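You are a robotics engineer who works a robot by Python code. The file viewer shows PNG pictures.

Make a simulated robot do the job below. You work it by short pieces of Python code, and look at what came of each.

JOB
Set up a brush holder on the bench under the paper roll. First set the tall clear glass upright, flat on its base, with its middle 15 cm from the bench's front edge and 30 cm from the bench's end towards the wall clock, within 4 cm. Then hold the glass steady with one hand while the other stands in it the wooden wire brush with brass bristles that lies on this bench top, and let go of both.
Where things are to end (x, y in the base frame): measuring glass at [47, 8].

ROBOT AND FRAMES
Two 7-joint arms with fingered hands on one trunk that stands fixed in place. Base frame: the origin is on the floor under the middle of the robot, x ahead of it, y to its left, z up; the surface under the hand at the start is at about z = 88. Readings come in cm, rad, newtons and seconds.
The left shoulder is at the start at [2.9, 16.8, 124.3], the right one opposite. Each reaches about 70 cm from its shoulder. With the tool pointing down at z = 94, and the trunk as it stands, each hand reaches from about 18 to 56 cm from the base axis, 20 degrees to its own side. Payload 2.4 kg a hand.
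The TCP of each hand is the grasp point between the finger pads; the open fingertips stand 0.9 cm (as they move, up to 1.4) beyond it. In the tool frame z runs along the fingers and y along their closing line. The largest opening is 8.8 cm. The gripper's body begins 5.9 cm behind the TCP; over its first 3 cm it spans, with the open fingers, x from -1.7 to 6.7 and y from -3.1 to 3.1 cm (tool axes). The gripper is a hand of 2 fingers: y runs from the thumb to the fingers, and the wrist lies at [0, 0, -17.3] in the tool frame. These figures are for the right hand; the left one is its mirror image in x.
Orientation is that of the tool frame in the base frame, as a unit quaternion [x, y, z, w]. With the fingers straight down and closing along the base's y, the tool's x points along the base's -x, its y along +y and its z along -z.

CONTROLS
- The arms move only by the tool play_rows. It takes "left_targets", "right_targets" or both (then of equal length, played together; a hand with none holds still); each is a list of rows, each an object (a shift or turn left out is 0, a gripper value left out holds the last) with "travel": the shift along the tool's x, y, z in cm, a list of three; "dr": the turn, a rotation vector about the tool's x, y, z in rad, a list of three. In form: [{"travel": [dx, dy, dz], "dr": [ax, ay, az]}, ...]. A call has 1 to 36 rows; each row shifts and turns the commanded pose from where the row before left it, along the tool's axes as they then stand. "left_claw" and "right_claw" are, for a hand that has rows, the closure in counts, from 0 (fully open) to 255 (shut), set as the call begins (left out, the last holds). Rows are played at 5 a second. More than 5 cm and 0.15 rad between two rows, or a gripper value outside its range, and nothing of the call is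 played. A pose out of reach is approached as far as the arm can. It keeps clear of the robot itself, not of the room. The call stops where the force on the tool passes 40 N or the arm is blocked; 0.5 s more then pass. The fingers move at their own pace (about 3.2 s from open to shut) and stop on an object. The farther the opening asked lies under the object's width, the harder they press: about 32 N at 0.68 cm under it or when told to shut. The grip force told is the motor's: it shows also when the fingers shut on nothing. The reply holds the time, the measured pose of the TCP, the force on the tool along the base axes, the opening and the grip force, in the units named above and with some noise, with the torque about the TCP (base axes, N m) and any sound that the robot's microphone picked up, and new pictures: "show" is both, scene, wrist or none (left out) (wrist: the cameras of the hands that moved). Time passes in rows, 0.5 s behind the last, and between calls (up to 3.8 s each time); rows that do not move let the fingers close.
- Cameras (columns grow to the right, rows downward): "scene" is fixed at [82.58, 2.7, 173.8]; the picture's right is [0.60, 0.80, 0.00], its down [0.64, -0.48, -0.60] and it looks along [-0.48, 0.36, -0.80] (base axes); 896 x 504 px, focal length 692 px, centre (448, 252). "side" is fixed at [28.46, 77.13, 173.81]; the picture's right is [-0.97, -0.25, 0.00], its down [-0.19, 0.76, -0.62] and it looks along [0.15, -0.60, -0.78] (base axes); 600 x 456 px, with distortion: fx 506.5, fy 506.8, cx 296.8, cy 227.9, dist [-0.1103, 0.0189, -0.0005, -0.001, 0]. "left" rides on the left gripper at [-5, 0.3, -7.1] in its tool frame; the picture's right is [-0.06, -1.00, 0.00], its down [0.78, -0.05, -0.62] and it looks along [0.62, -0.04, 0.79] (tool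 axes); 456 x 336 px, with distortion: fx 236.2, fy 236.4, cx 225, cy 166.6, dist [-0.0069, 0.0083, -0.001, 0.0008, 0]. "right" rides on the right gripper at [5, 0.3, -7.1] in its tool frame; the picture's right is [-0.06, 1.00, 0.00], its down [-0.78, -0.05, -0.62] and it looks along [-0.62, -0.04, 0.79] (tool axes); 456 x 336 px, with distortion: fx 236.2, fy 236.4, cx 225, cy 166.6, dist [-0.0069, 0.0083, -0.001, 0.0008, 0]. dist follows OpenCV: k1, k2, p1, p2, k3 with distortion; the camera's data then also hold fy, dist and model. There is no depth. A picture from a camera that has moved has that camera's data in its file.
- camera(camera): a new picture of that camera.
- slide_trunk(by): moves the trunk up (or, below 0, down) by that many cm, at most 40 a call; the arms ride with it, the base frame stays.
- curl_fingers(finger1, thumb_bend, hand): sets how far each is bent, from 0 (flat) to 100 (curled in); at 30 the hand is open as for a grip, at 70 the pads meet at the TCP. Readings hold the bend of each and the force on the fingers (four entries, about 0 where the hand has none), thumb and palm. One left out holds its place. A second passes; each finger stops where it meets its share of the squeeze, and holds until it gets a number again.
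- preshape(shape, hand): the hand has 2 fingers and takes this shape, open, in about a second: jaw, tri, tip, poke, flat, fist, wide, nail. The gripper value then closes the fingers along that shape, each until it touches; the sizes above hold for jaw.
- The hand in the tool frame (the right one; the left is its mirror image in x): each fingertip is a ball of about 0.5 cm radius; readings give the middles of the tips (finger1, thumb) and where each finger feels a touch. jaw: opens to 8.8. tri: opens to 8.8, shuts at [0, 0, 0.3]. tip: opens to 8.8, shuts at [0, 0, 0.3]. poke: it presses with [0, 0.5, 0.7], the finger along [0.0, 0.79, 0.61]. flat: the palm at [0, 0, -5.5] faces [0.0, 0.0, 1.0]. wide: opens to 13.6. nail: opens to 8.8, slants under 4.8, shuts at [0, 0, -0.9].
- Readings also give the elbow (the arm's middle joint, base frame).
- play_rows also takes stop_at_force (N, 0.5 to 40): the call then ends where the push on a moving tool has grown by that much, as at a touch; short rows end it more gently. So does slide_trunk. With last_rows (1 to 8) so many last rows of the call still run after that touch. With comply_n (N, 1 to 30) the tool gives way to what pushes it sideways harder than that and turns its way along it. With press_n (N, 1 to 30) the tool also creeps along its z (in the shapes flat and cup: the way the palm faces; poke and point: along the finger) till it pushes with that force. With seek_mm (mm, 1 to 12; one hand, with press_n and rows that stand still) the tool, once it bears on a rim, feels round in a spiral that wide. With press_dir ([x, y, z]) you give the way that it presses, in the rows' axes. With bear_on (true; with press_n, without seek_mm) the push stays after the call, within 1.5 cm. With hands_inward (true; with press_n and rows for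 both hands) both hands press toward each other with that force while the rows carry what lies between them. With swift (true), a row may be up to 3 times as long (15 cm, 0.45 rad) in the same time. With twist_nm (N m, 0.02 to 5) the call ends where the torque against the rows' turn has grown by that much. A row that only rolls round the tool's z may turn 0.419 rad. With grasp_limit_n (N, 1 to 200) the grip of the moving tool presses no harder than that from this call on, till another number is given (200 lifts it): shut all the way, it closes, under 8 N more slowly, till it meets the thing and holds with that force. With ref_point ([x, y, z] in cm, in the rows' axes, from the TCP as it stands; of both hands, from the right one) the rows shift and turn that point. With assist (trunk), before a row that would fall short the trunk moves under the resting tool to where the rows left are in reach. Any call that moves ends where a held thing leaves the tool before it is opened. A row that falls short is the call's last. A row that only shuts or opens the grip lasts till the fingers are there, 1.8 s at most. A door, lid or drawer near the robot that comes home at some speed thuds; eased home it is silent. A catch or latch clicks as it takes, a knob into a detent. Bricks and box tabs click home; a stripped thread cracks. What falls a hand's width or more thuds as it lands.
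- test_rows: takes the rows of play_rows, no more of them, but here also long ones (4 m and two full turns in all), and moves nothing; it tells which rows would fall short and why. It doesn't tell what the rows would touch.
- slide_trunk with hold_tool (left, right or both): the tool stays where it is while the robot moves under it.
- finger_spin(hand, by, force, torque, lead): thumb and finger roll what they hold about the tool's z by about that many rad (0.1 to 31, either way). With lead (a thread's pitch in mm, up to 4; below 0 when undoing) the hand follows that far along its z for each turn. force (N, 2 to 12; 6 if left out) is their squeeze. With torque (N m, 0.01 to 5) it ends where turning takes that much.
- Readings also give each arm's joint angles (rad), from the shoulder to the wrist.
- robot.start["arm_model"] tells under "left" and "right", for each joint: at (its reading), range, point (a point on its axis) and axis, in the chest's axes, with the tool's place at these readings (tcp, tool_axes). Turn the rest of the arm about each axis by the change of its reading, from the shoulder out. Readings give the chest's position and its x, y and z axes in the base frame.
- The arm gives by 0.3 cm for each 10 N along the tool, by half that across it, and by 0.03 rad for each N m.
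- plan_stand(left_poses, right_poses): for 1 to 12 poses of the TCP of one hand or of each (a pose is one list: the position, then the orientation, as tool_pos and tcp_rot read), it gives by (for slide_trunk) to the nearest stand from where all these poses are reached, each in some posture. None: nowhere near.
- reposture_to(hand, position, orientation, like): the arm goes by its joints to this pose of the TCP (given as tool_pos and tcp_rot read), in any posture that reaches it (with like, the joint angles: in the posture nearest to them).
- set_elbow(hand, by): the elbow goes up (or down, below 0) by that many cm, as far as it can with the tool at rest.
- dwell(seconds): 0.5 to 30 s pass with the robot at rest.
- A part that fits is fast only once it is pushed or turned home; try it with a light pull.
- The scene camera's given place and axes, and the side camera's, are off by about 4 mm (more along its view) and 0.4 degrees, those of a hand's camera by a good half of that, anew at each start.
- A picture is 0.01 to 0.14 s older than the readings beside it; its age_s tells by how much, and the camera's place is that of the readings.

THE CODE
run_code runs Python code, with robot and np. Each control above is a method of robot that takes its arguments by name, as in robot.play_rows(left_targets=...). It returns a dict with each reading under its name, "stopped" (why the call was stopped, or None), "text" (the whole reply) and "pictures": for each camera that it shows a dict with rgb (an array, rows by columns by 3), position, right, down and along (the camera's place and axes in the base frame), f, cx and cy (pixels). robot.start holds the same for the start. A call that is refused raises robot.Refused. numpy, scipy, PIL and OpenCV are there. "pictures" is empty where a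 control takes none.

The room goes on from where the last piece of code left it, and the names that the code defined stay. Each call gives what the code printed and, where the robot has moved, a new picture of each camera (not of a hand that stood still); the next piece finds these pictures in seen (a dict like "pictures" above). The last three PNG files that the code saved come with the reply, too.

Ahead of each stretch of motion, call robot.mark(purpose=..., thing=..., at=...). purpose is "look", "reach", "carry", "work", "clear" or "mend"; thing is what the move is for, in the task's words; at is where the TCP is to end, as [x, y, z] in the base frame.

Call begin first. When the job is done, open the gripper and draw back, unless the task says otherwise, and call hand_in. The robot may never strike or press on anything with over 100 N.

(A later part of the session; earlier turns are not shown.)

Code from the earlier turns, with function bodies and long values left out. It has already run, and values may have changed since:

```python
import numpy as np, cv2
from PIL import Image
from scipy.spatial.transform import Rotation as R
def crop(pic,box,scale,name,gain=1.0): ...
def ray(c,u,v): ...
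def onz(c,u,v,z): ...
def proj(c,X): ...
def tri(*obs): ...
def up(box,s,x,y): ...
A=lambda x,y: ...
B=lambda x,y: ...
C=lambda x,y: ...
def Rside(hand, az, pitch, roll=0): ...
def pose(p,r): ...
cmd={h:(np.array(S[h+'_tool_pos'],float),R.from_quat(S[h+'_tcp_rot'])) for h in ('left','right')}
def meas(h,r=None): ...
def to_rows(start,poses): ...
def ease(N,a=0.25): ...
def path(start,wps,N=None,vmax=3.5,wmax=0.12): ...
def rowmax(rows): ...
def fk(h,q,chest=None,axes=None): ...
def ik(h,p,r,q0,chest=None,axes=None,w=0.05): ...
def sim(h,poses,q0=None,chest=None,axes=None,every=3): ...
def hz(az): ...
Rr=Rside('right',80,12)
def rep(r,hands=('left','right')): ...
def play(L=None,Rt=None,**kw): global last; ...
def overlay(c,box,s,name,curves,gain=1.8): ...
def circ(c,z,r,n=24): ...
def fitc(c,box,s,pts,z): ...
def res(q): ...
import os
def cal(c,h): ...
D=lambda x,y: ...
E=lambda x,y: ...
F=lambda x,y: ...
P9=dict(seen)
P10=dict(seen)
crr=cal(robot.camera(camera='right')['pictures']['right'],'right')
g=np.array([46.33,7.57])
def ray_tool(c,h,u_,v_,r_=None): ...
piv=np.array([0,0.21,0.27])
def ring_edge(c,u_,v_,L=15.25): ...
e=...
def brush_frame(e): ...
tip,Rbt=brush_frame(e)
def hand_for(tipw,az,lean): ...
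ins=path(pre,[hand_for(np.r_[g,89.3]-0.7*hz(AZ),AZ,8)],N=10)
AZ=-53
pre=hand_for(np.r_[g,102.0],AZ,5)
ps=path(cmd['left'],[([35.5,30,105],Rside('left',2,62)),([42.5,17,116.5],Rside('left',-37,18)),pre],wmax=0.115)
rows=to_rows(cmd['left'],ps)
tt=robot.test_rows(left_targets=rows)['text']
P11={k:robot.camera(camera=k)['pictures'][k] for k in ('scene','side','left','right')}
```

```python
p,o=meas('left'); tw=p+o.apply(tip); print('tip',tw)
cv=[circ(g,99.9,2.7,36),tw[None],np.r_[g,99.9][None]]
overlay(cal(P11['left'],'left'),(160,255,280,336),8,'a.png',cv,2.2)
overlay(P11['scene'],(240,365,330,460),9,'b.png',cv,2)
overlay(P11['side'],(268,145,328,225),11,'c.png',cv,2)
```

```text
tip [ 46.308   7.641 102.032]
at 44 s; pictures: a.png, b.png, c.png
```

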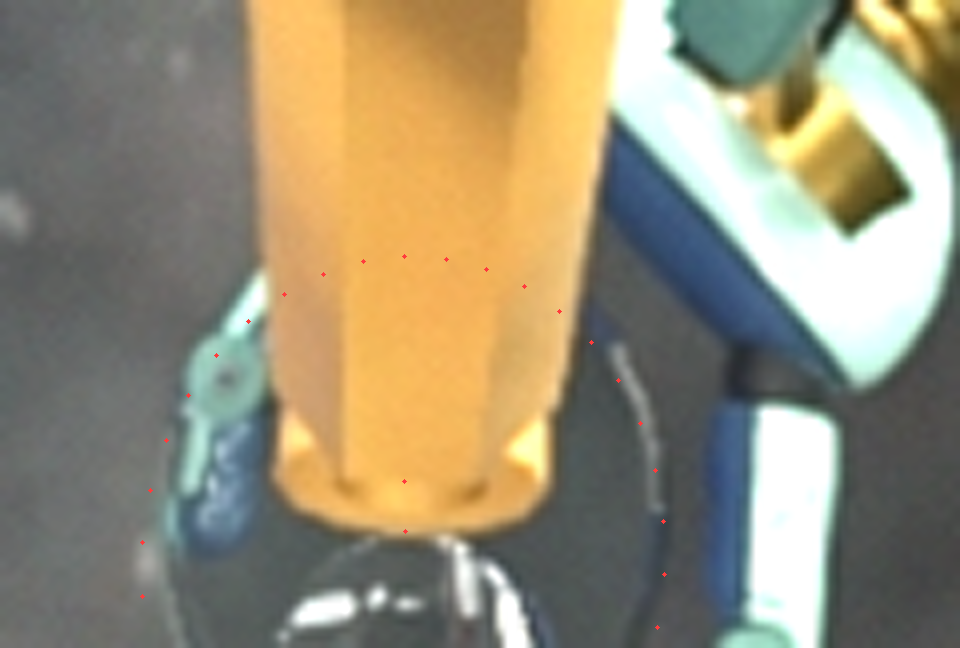

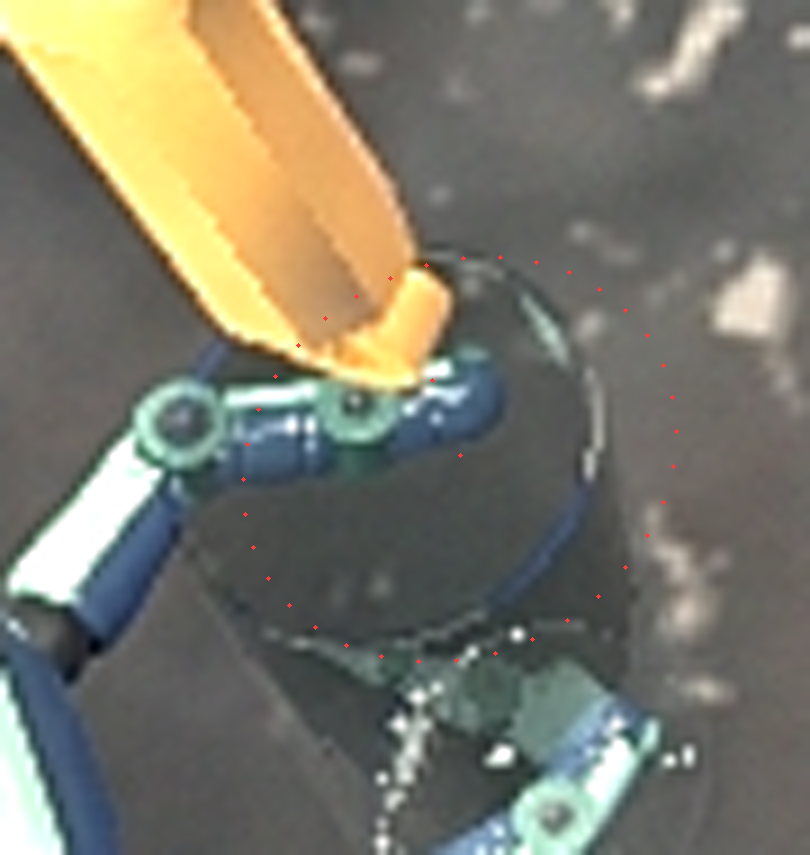

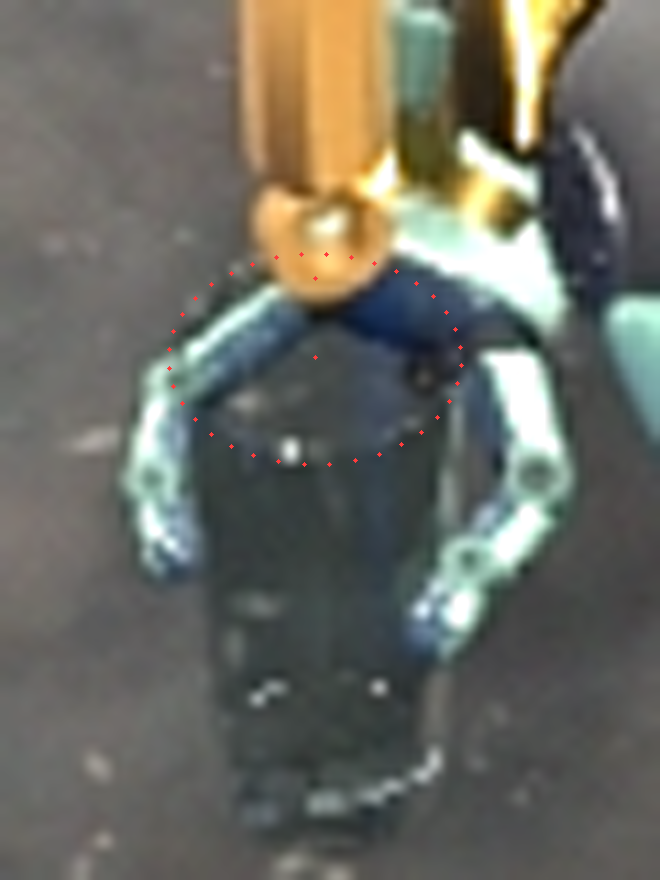

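```python
robot.mark(purpose='carry',thing='wooden wire brush',at=[47.3,6.3,103.4])
ps=path(cmd['left'],[hand_for(np.r_[g,90.5]-0.8*hz(AZ),AZ,9.5)],N=11)
r=play(ps)
if r['stopped'] is None and np.linalg.norm(r['left_ft_force'])<4:
    ps=[hand_for(np.r_[g,z]-a*hz(AZ),AZ,l) for z,a,l in [(90.05,.92,10.2),(89.65,1.04,10.9),(89.3,1.15,11.5)]+[(z,1.15,11.5) for z in np.arange(89.1,87.8,-0.17)]]
    r=play(ps,stop_at_force=2.5)
p,o=meas('left'); print('tip',p+o.apply(tip))
P12={k:robot.camera(camera=k)['pictures'][k] for k in ('scene','side','left','right')}
crop(P12['right'],(0,0,456,336),2,'a.png',1.6)
crop(P12['scene'],(210,330,360,480),6,'b.png',1.6)
```

```text
t 47.3 stopped None chest [2.2, 0.11, 116.13] [0.9975, -0.0001, -0.0708]
left pos [ 47.07   6.3  105.7 ] cmd [ 47.15   6.49 105.5 ] rot err [-0.003 -0.001 -0.005] F [0.5, -0.3, -1.1] Tq [0.02, -0.01, 0.04] open 1.68 grip 26.6
   q [1.147, 0.993, -1.232, 1.953, -1.759, 0.195, -1.663] elbow [19.1, 38.05, 108.92] ff [26.1, 0.0, 0.1, 0.1, 26.0, 0.0] tips [[0.03, 1.38, 0.33], [0.03, -1.16, 0.22]] {'left_touch': [[-0.04, 1.2, 0.23], [-0.02, -0.97, 0.24]], "left joints allow a turn about the tool's z of": [2.443, -5.411]}
right pos [47.03  8.15 94.59] cmd [47.25  8.31 94.5 ] rot err [ 0.    -0.002 -0.   ] F [0.6, 0.4, 0.7] Tq [-0.05, -0.02, 0.01] open 3.97 grip 8.0
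   q [0.714, 0.188, -0.62, 1.309, 1.662, -0.941, 0.396] elbow [21.81, -20.21, 96.01] ff [9.1, 0.1, 0.1, 0.0, 9.1, 0.0] tips [[0.05, 1.99, 0.46], [0.07, -3.32, 0.4]] {'right_touch': [[0.0, 1.69, 0.26], [0.02, -3.23, -1.08]]}
t 49.9 stopped stopped in row 10 (left hand): the force on the tool changed by as much as was asked; the commanded pose now lies on the row's line, as far along as the tool got chest [2.18, 0.1, 116.16] [0.9975, -0.0001, -0.0706]
left pos [ 47.12   6.25 103.35] cmd [ 47.12   6.25 103.35] rot err [0. 0. 0.] F [-0.6, 0.3, 1.6] Tq [0.0, 0.04, -0.01] open 1.71 grip 26.1
   q [1.147, 0.981, -1.286, 1.925, -1.761, 0.183, -1.688] elbow [19.12, 37.84, 108.81] ff [26.3, 0.1, 0.1, 0.1, 26.5, 0.1] tips [[0.03, 1.38, 0.33], [-0.05, -1.22, 0.33]] {'left_touch': [[-0.02, 1.21, 0.3], [-0.07, -1.04, 0.37]], "left joints allow a turn about the tool's z of": [2.443, -5.411]}
right pos [47.03  8.15 94.59] cmd [47.25  8.31 94.5 ] rot err [ 0.    -0.002  0.004] F [0.2, 0.1, -0.3] Tq [-0.01, -0.04, -0.04] open 3.98 grip 7.3
   q [0.716, 0.187, -0.62, 1.306, 1.663, -0.941, 0.394] elbow [21.77, -19.94, 96.1] ff [9.1, 0.0, 0.0, 0.0, 8.9, 0.1] tips [[0.05, 1.99, 0.46], [0.07, -3.32, 0.4]] {'right_touch': [[-0.04, 1.78, 0.28], [0.07, -3.1, -1.06]]}
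tip [45.626  8.624 88.362]
at 50 s; pictures: scene, left, side, a.png, b.png
```

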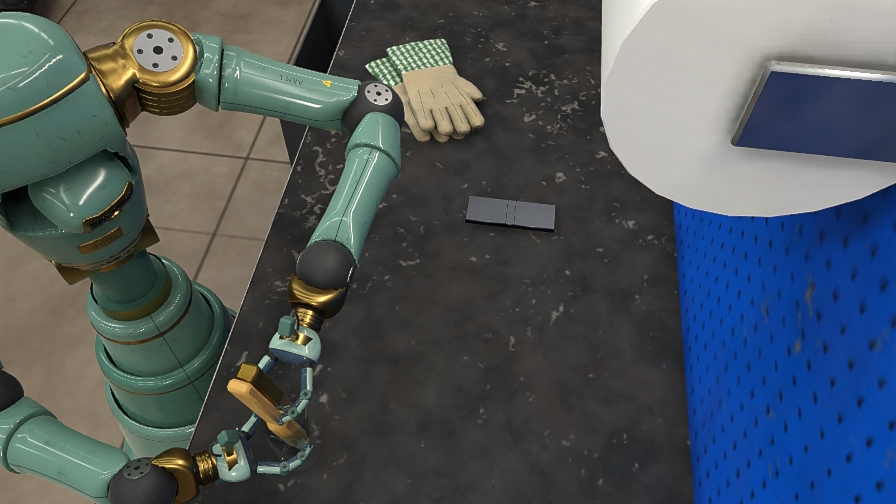

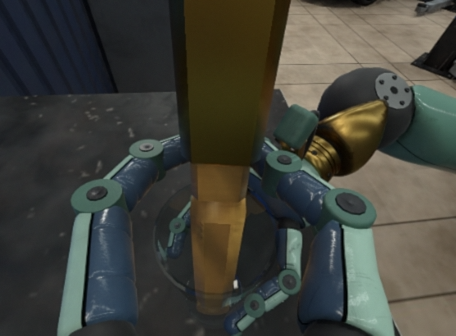

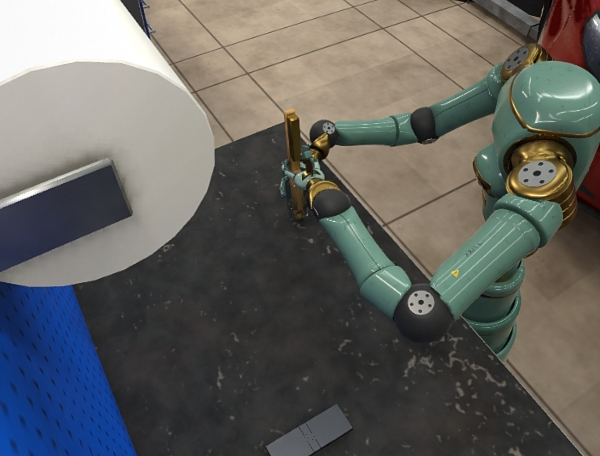

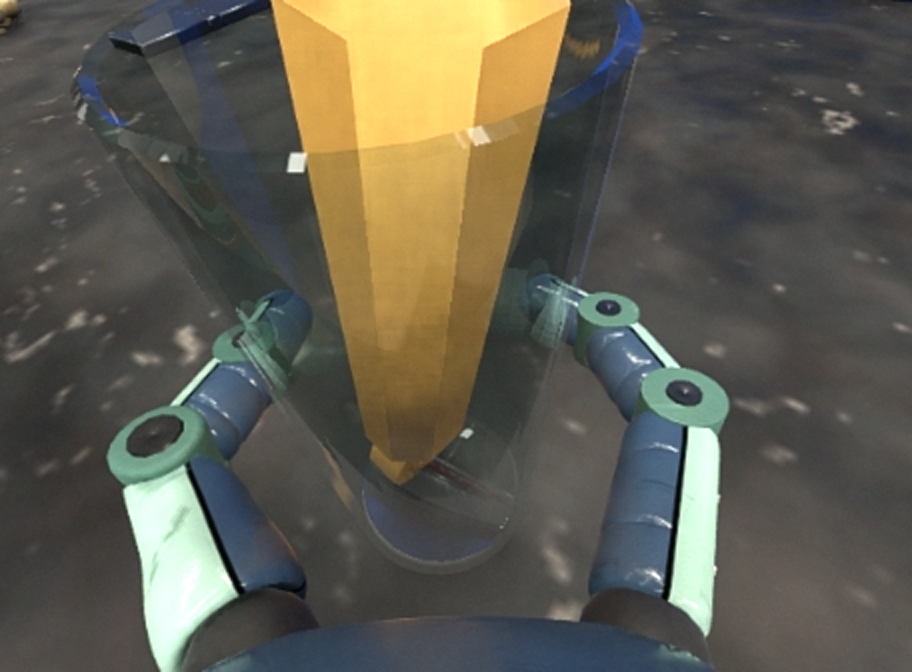

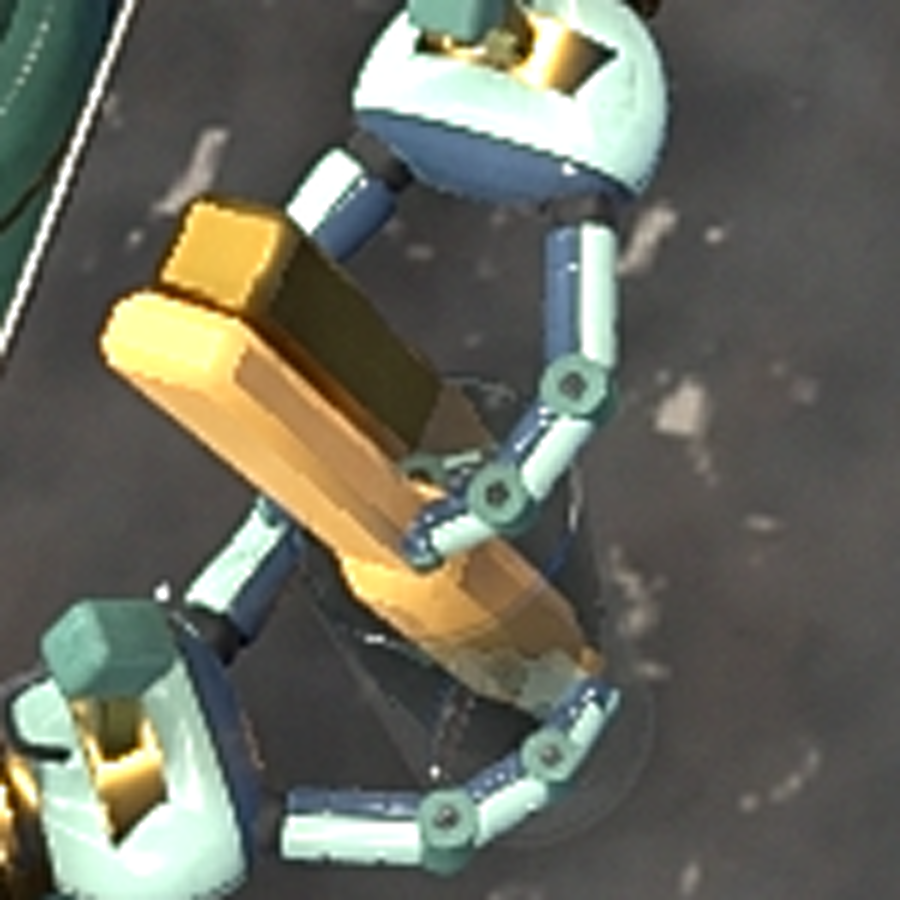

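```python
cmd['left']=hand_for(np.r_[g,88.3]-1.15*hz(AZ),AZ,11.5)
pback=cmd['left'][0]-13*hz(AZ)+[0,0,4]
robot.mark(purpose='clear',thing='wooden wire brush',at=[float(v) for v in pback])
r=play([cmd['left']]*2,left_claw=60)
P13={k:robot.camera(camera=k)['pictures'][k] for k in ('scene','side','left','right')}
crop(P13['right'],(0,0,456,336),2,'a.png',1.6)
crop(P13['scene'],(210,330,360,480),6,'b.png',1.6)
```

```text
t 51.5 stopped None chest [2.19, 0.1, 116.16] [0.9975, -0.0001, -0.0706]
left pos [ 47.12   6.26 103.33] cmd [ 47.26   6.35 103.21] rot err [ 0.002  0.    -0.004] F [-0.3, 0.6, 0.0] Tq [-0.01, -0.05, -0.03] open 6.7 grip 0.0
   q [1.147, 0.981, -1.286, 1.925, -1.761, 0.183, -1.688] elbow [19.12, 37.84, 108.81] ff [0.1, 0.0, 0.1, 0.1, 0.0, 0.1] tips [[-0.02, 3.92, 0.28], [-0.03, -3.97, 0.3]] {'left_mean force': [-0.14, 0.07, 0.2], "left joints allow a turn about the tool's z of": [2.443, -5.411]}
right pos [47.02  8.15 94.59] cmd [47.25  8.31 94.5 ] rot err [ 0.    -0.002  0.004] F [-0.2, -0.3, 0.5] Tq [0.0, -0.05, 0.05] open 3.98 grip 8.4
   q [0.714, 0.187, -0.62, 1.307, 1.662, -0.941, 0.394] elbow [21.81, -20.05, 96.03] ff [9.0, 0.0, 0.0, 0.0, 9.2, 0.1] tips [[0.05, 1.99, 0.46], [0.07, -3.32, 0.4]] {'right_mean force': [0.02, -0.21, -0.12], 'right_touch': [[0.08, 1.71, 0.35], [0.01, -3.24, -1.09]]}
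at 51 s; pictures: scene, left, side, a.png, b.png
```

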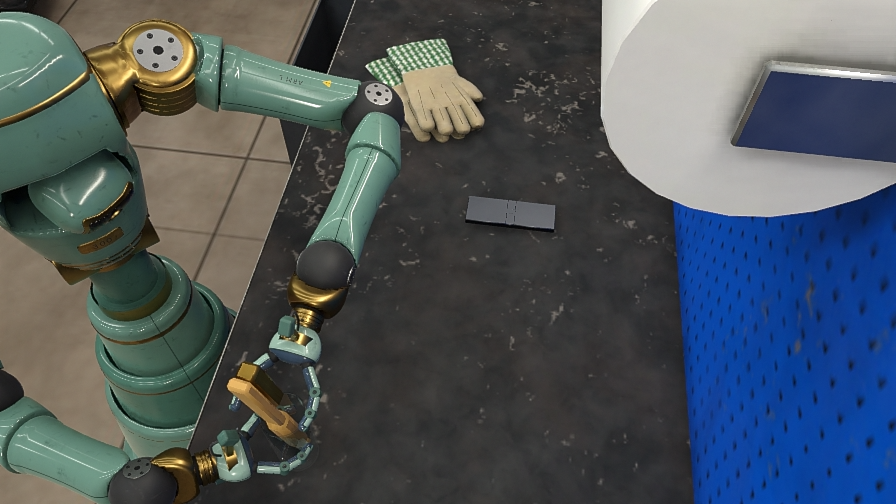

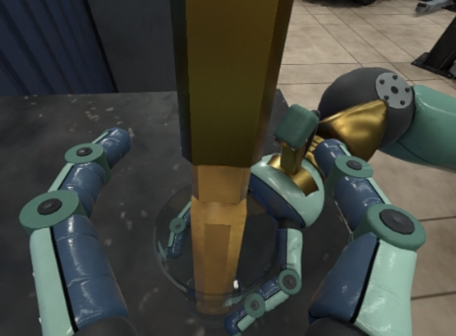

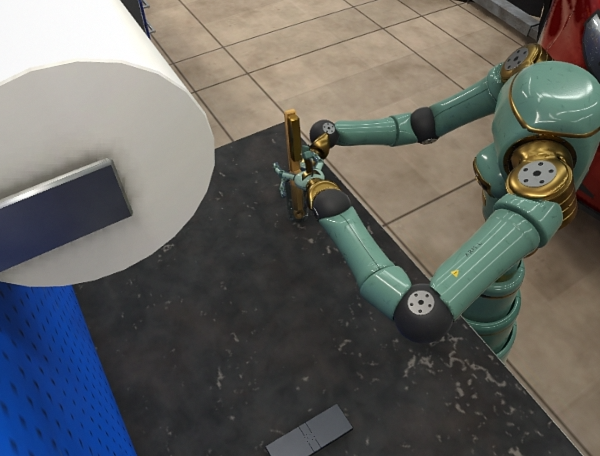

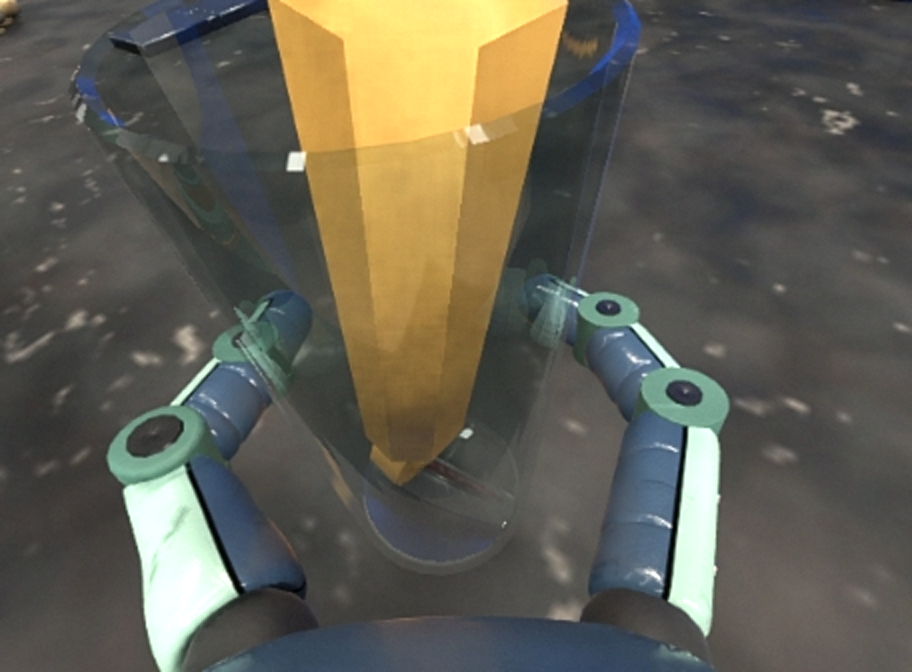

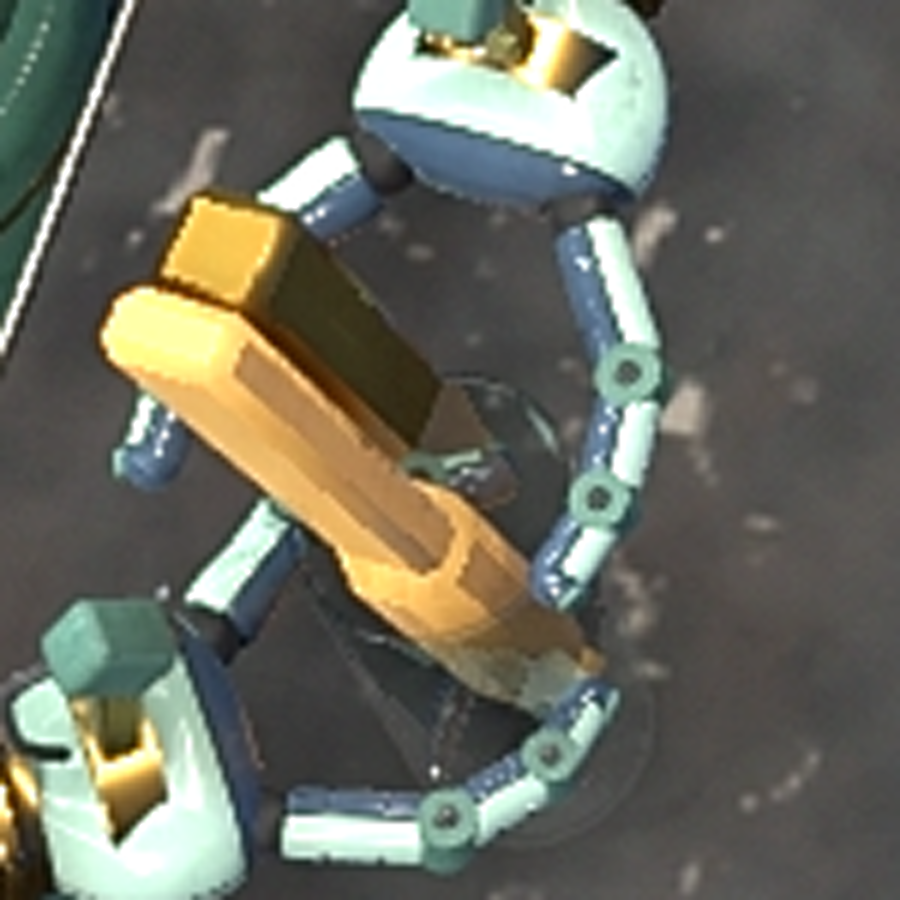

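```python
psL=path(cmd['left'],[(pback,Rside('left',AZ,18))],N=9)
tt=robot.test_rows(left_targets=to_rows(cmd['left'],psL))['text'];print(tt)
if tt.startswith('every row'):
    robot.mark(purpose='clear',thing='wooden wire brush and tall clear glass',at=[float(v) for v in pback])
    r=play(psL,[cmd['right']]*9,left_claw=0,right_claw=0)
```

```text
every row is in reach
left fingertips at the last pose, as now bent (base frame): [[42.6, 18.7, 107.3], [36.4, 14.0, 107.3]]
t 54.2 stopped None chest [2.14, 0.15, 116.2] [0.9975, -0.0001, -0.0701]
left pos [ 39.13  16.39 107.4 ] cmd [ 39.44  16.73 107.21] rot err [ 0.005 -0.001 -0.002] F [0.2, -1.3, -0.4] Tq [0.0, -0.03, 0.01] open 8.75 grip 0.1
   q [1.037, 1.487, -1.073, 2.197, -0.986, 0.342, -2.304] elbow [8.07, 43.42, 114.51] ff [0.0, 0.0, 0.0, 0.0, 0.1, 0.0] tips [[0.0, 4.92, 0.31], [-0.04, -4.9, 0.32]] {"left joints allow a turn about the tool's z of": [0.698, -5.411]}
right pos [47.02  8.16 94.59] cmd [47.25  8.31 94.5 ] rot err [ 0.001 -0.001  0.001] F [-0.5, -0.6, 0.0] Tq [-0.01, -0.02, 0.01] open 8.71 grip 0.0
   q [0.716, 0.187, -0.62, 1.304, 1.663, -0.942, 0.393] elbow [21.64, -20.26, 96.01] ff [0.1, 0.0, 0.1, 0.0, 0.0, 0.1] tips [[-0.05, 4.87, 0.25], [-0.03, -4.99, 0.3]] {"right joints allow a turn about the tool's z of": [2.618, -3.316]}
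at 54 s; pictures: scene, right, left, side
```

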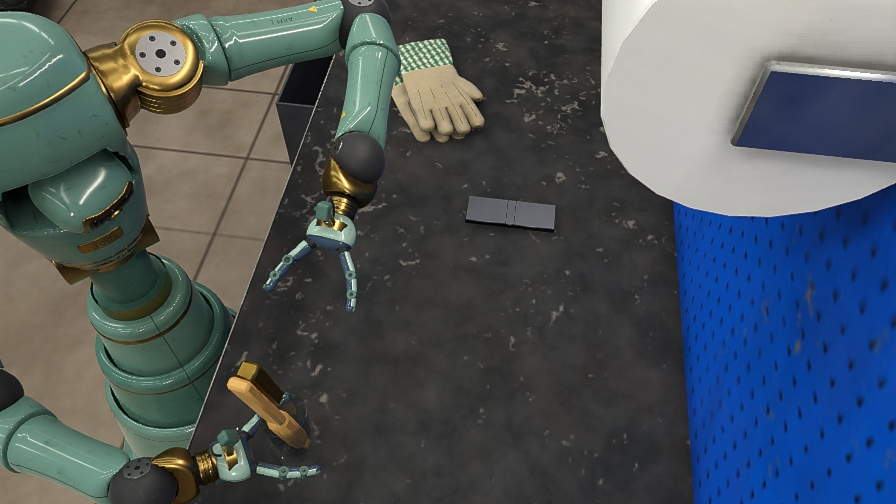

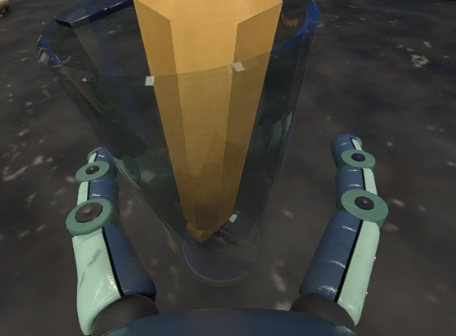

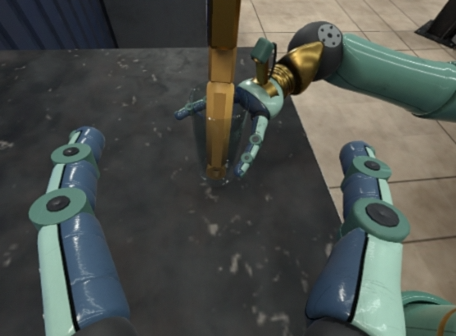

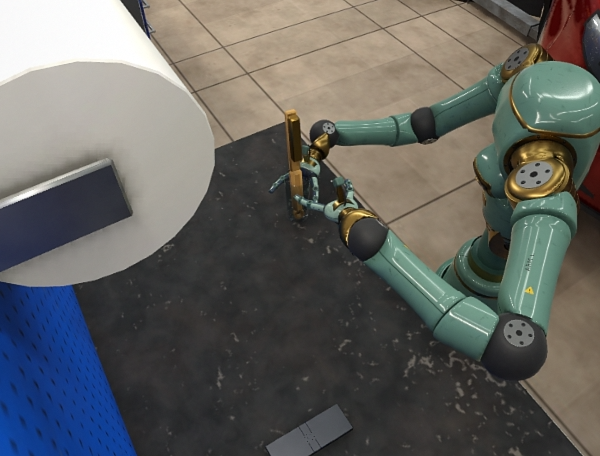

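```python
p0=cmd['right'][0]
psR=path(cmd['right'],[(p0-5*hz(75)+[0,0,0.5],Rr),(p0-15*hz(77)+[0,0,5],Rr)],N=10)
tt=robot.test_rows(right_targets=to_rows(cmd['right'],psR))['text'];print(tt)
if tt.startswith('every row'):
    robot.mark(purpose='clear',thing='tall clear glass',at=[float(v) for v in psR[-1][0]])
    r=play(None,psR)
PE={k:robot.camera(camera=k)['pictures'][k] for k in ('scene','side','left','right')}
cv=[circ(g,99.9,2.7,36),circ(g,88.1,2.5)]
overlay(cal(PE['right'],'right'),(120,0,330,200),4,'a.png',cv,1.8)
overlay(cal(PE['left'],'left'),(140,20,300,210),4,'b.png',cv,1.8)
cl=cal(PE['left'],'left')
fe=np.array([onz(cl,*p_,88) for p_ in [(297,113),(332,205)]]); en=np.array([onz(cl,*p_,88) for p_ in [(60,48),(190,48)]])
def dline(L,x): d=(L[1]-L[0])[:2];d/=np.linalg.norm(d);v=x-L[0][:2];return abs(d[0]*v[1]-d[1]*v[0])
print('left cam: front',dline(fe,g),'end',dline(en,g),'| side cam: front',(g.sum()-33.4)/2**.5,'end',(79.3-(g[0]-g[1]))/2**.5)
```

```text
every row is in reach
right fingertips at the last pose, as now bent (base frame): [[48.6, -7.1, 99.5], [38.9, -5.4, 99.5]]
t 56.5 stopped None chest [2.0, 0.09, 116.23] [0.9976, 0.0, -0.0699]
left pos [ 39.13  16.4  107.42] cmd [ 39.44  16.73 107.21] rot err [ 0.006 -0.001 -0.004] F [0.2, 0.1, -0.7] Tq [0.02, -0.04, 0.04] open 8.75 grip 0.1
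   q [1.033, 1.487, -1.072, 2.196, -0.977, 0.344, -2.313] elbow [8.07, 43.42, 114.51] ff [0.1, 0.0, 0.0, 0.1, 0.0, 0.0] tips [[0.0, 4.92, 0.31], [-0.04, -4.9, 0.32]] {}
right pos [43.83 -6.49 99.64] cmd [43.88 -6.31 99.5 ] rot err [ 0.001 -0.001  0.002] F [-0.5, -0.3, 0.2] Tq [0.04, 0.01, -0.02] open 8.71 grip 0.0
   q [0.581, 0.571, -0.38, 1.637, 1.874, -1.143, 0.482] elbow [17.26, -30.23, 97.17] ff [0.0, 0.0, 0.0, 0.0, 0.0, 0.0] tips [[-0.05, 4.87, 0.25], [-0.03, -4.99, 0.3]] {"right joints allow a turn about the tool's z of": [2.967, -3.491]}
left cam: front 13.877030312602143 end 29.09440622891198 | side cam: front 14.495689014324224 end 28.666108909302633
at 57 s; pictures: scene, right, side, a.png, b.png
```

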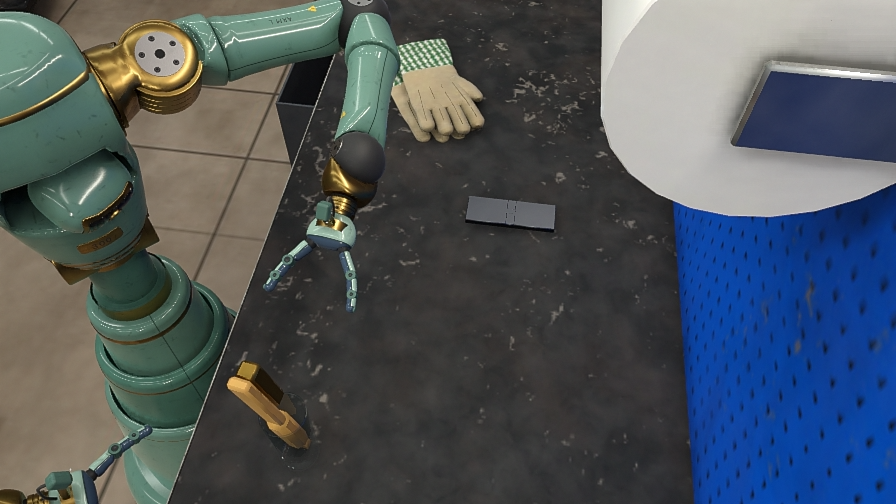

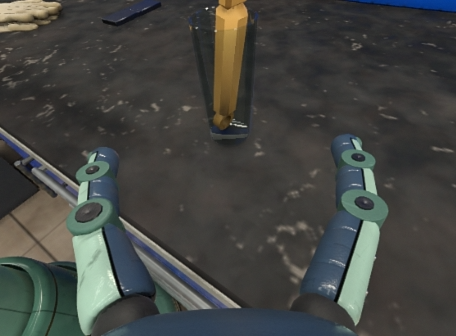

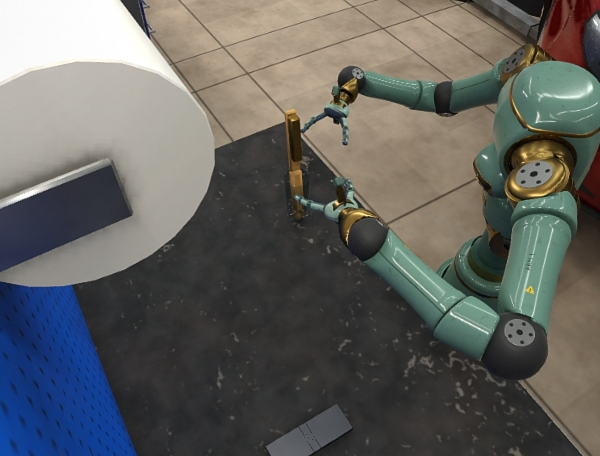

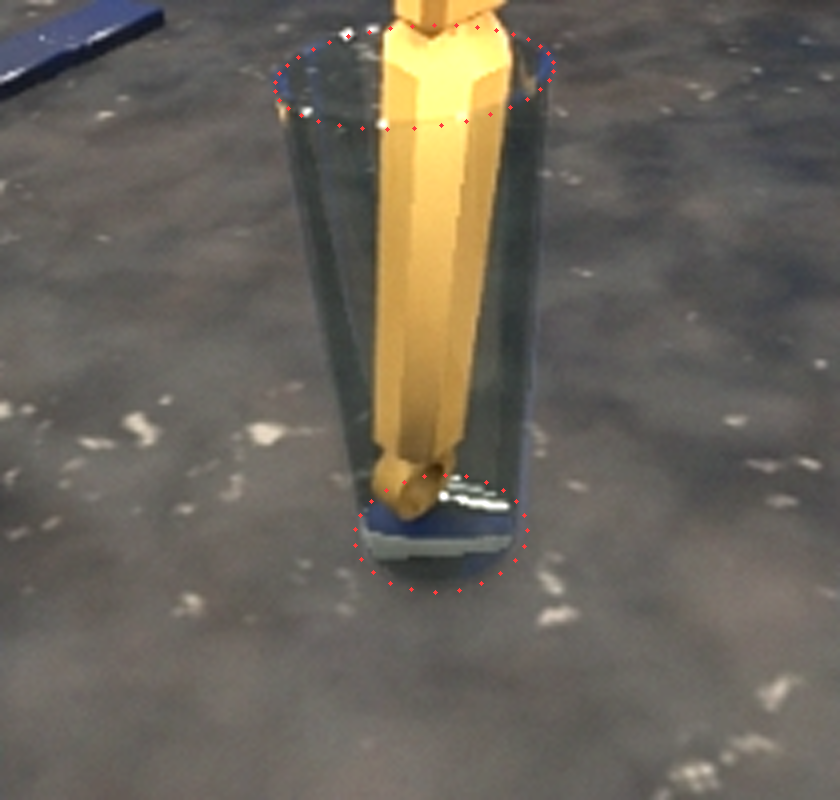

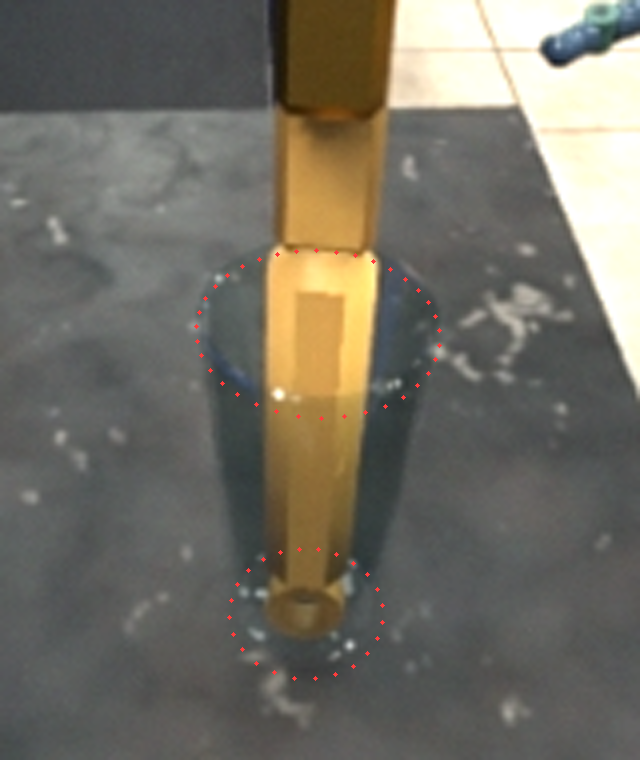

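Request:
hand_in()

```text
Handed in.
```

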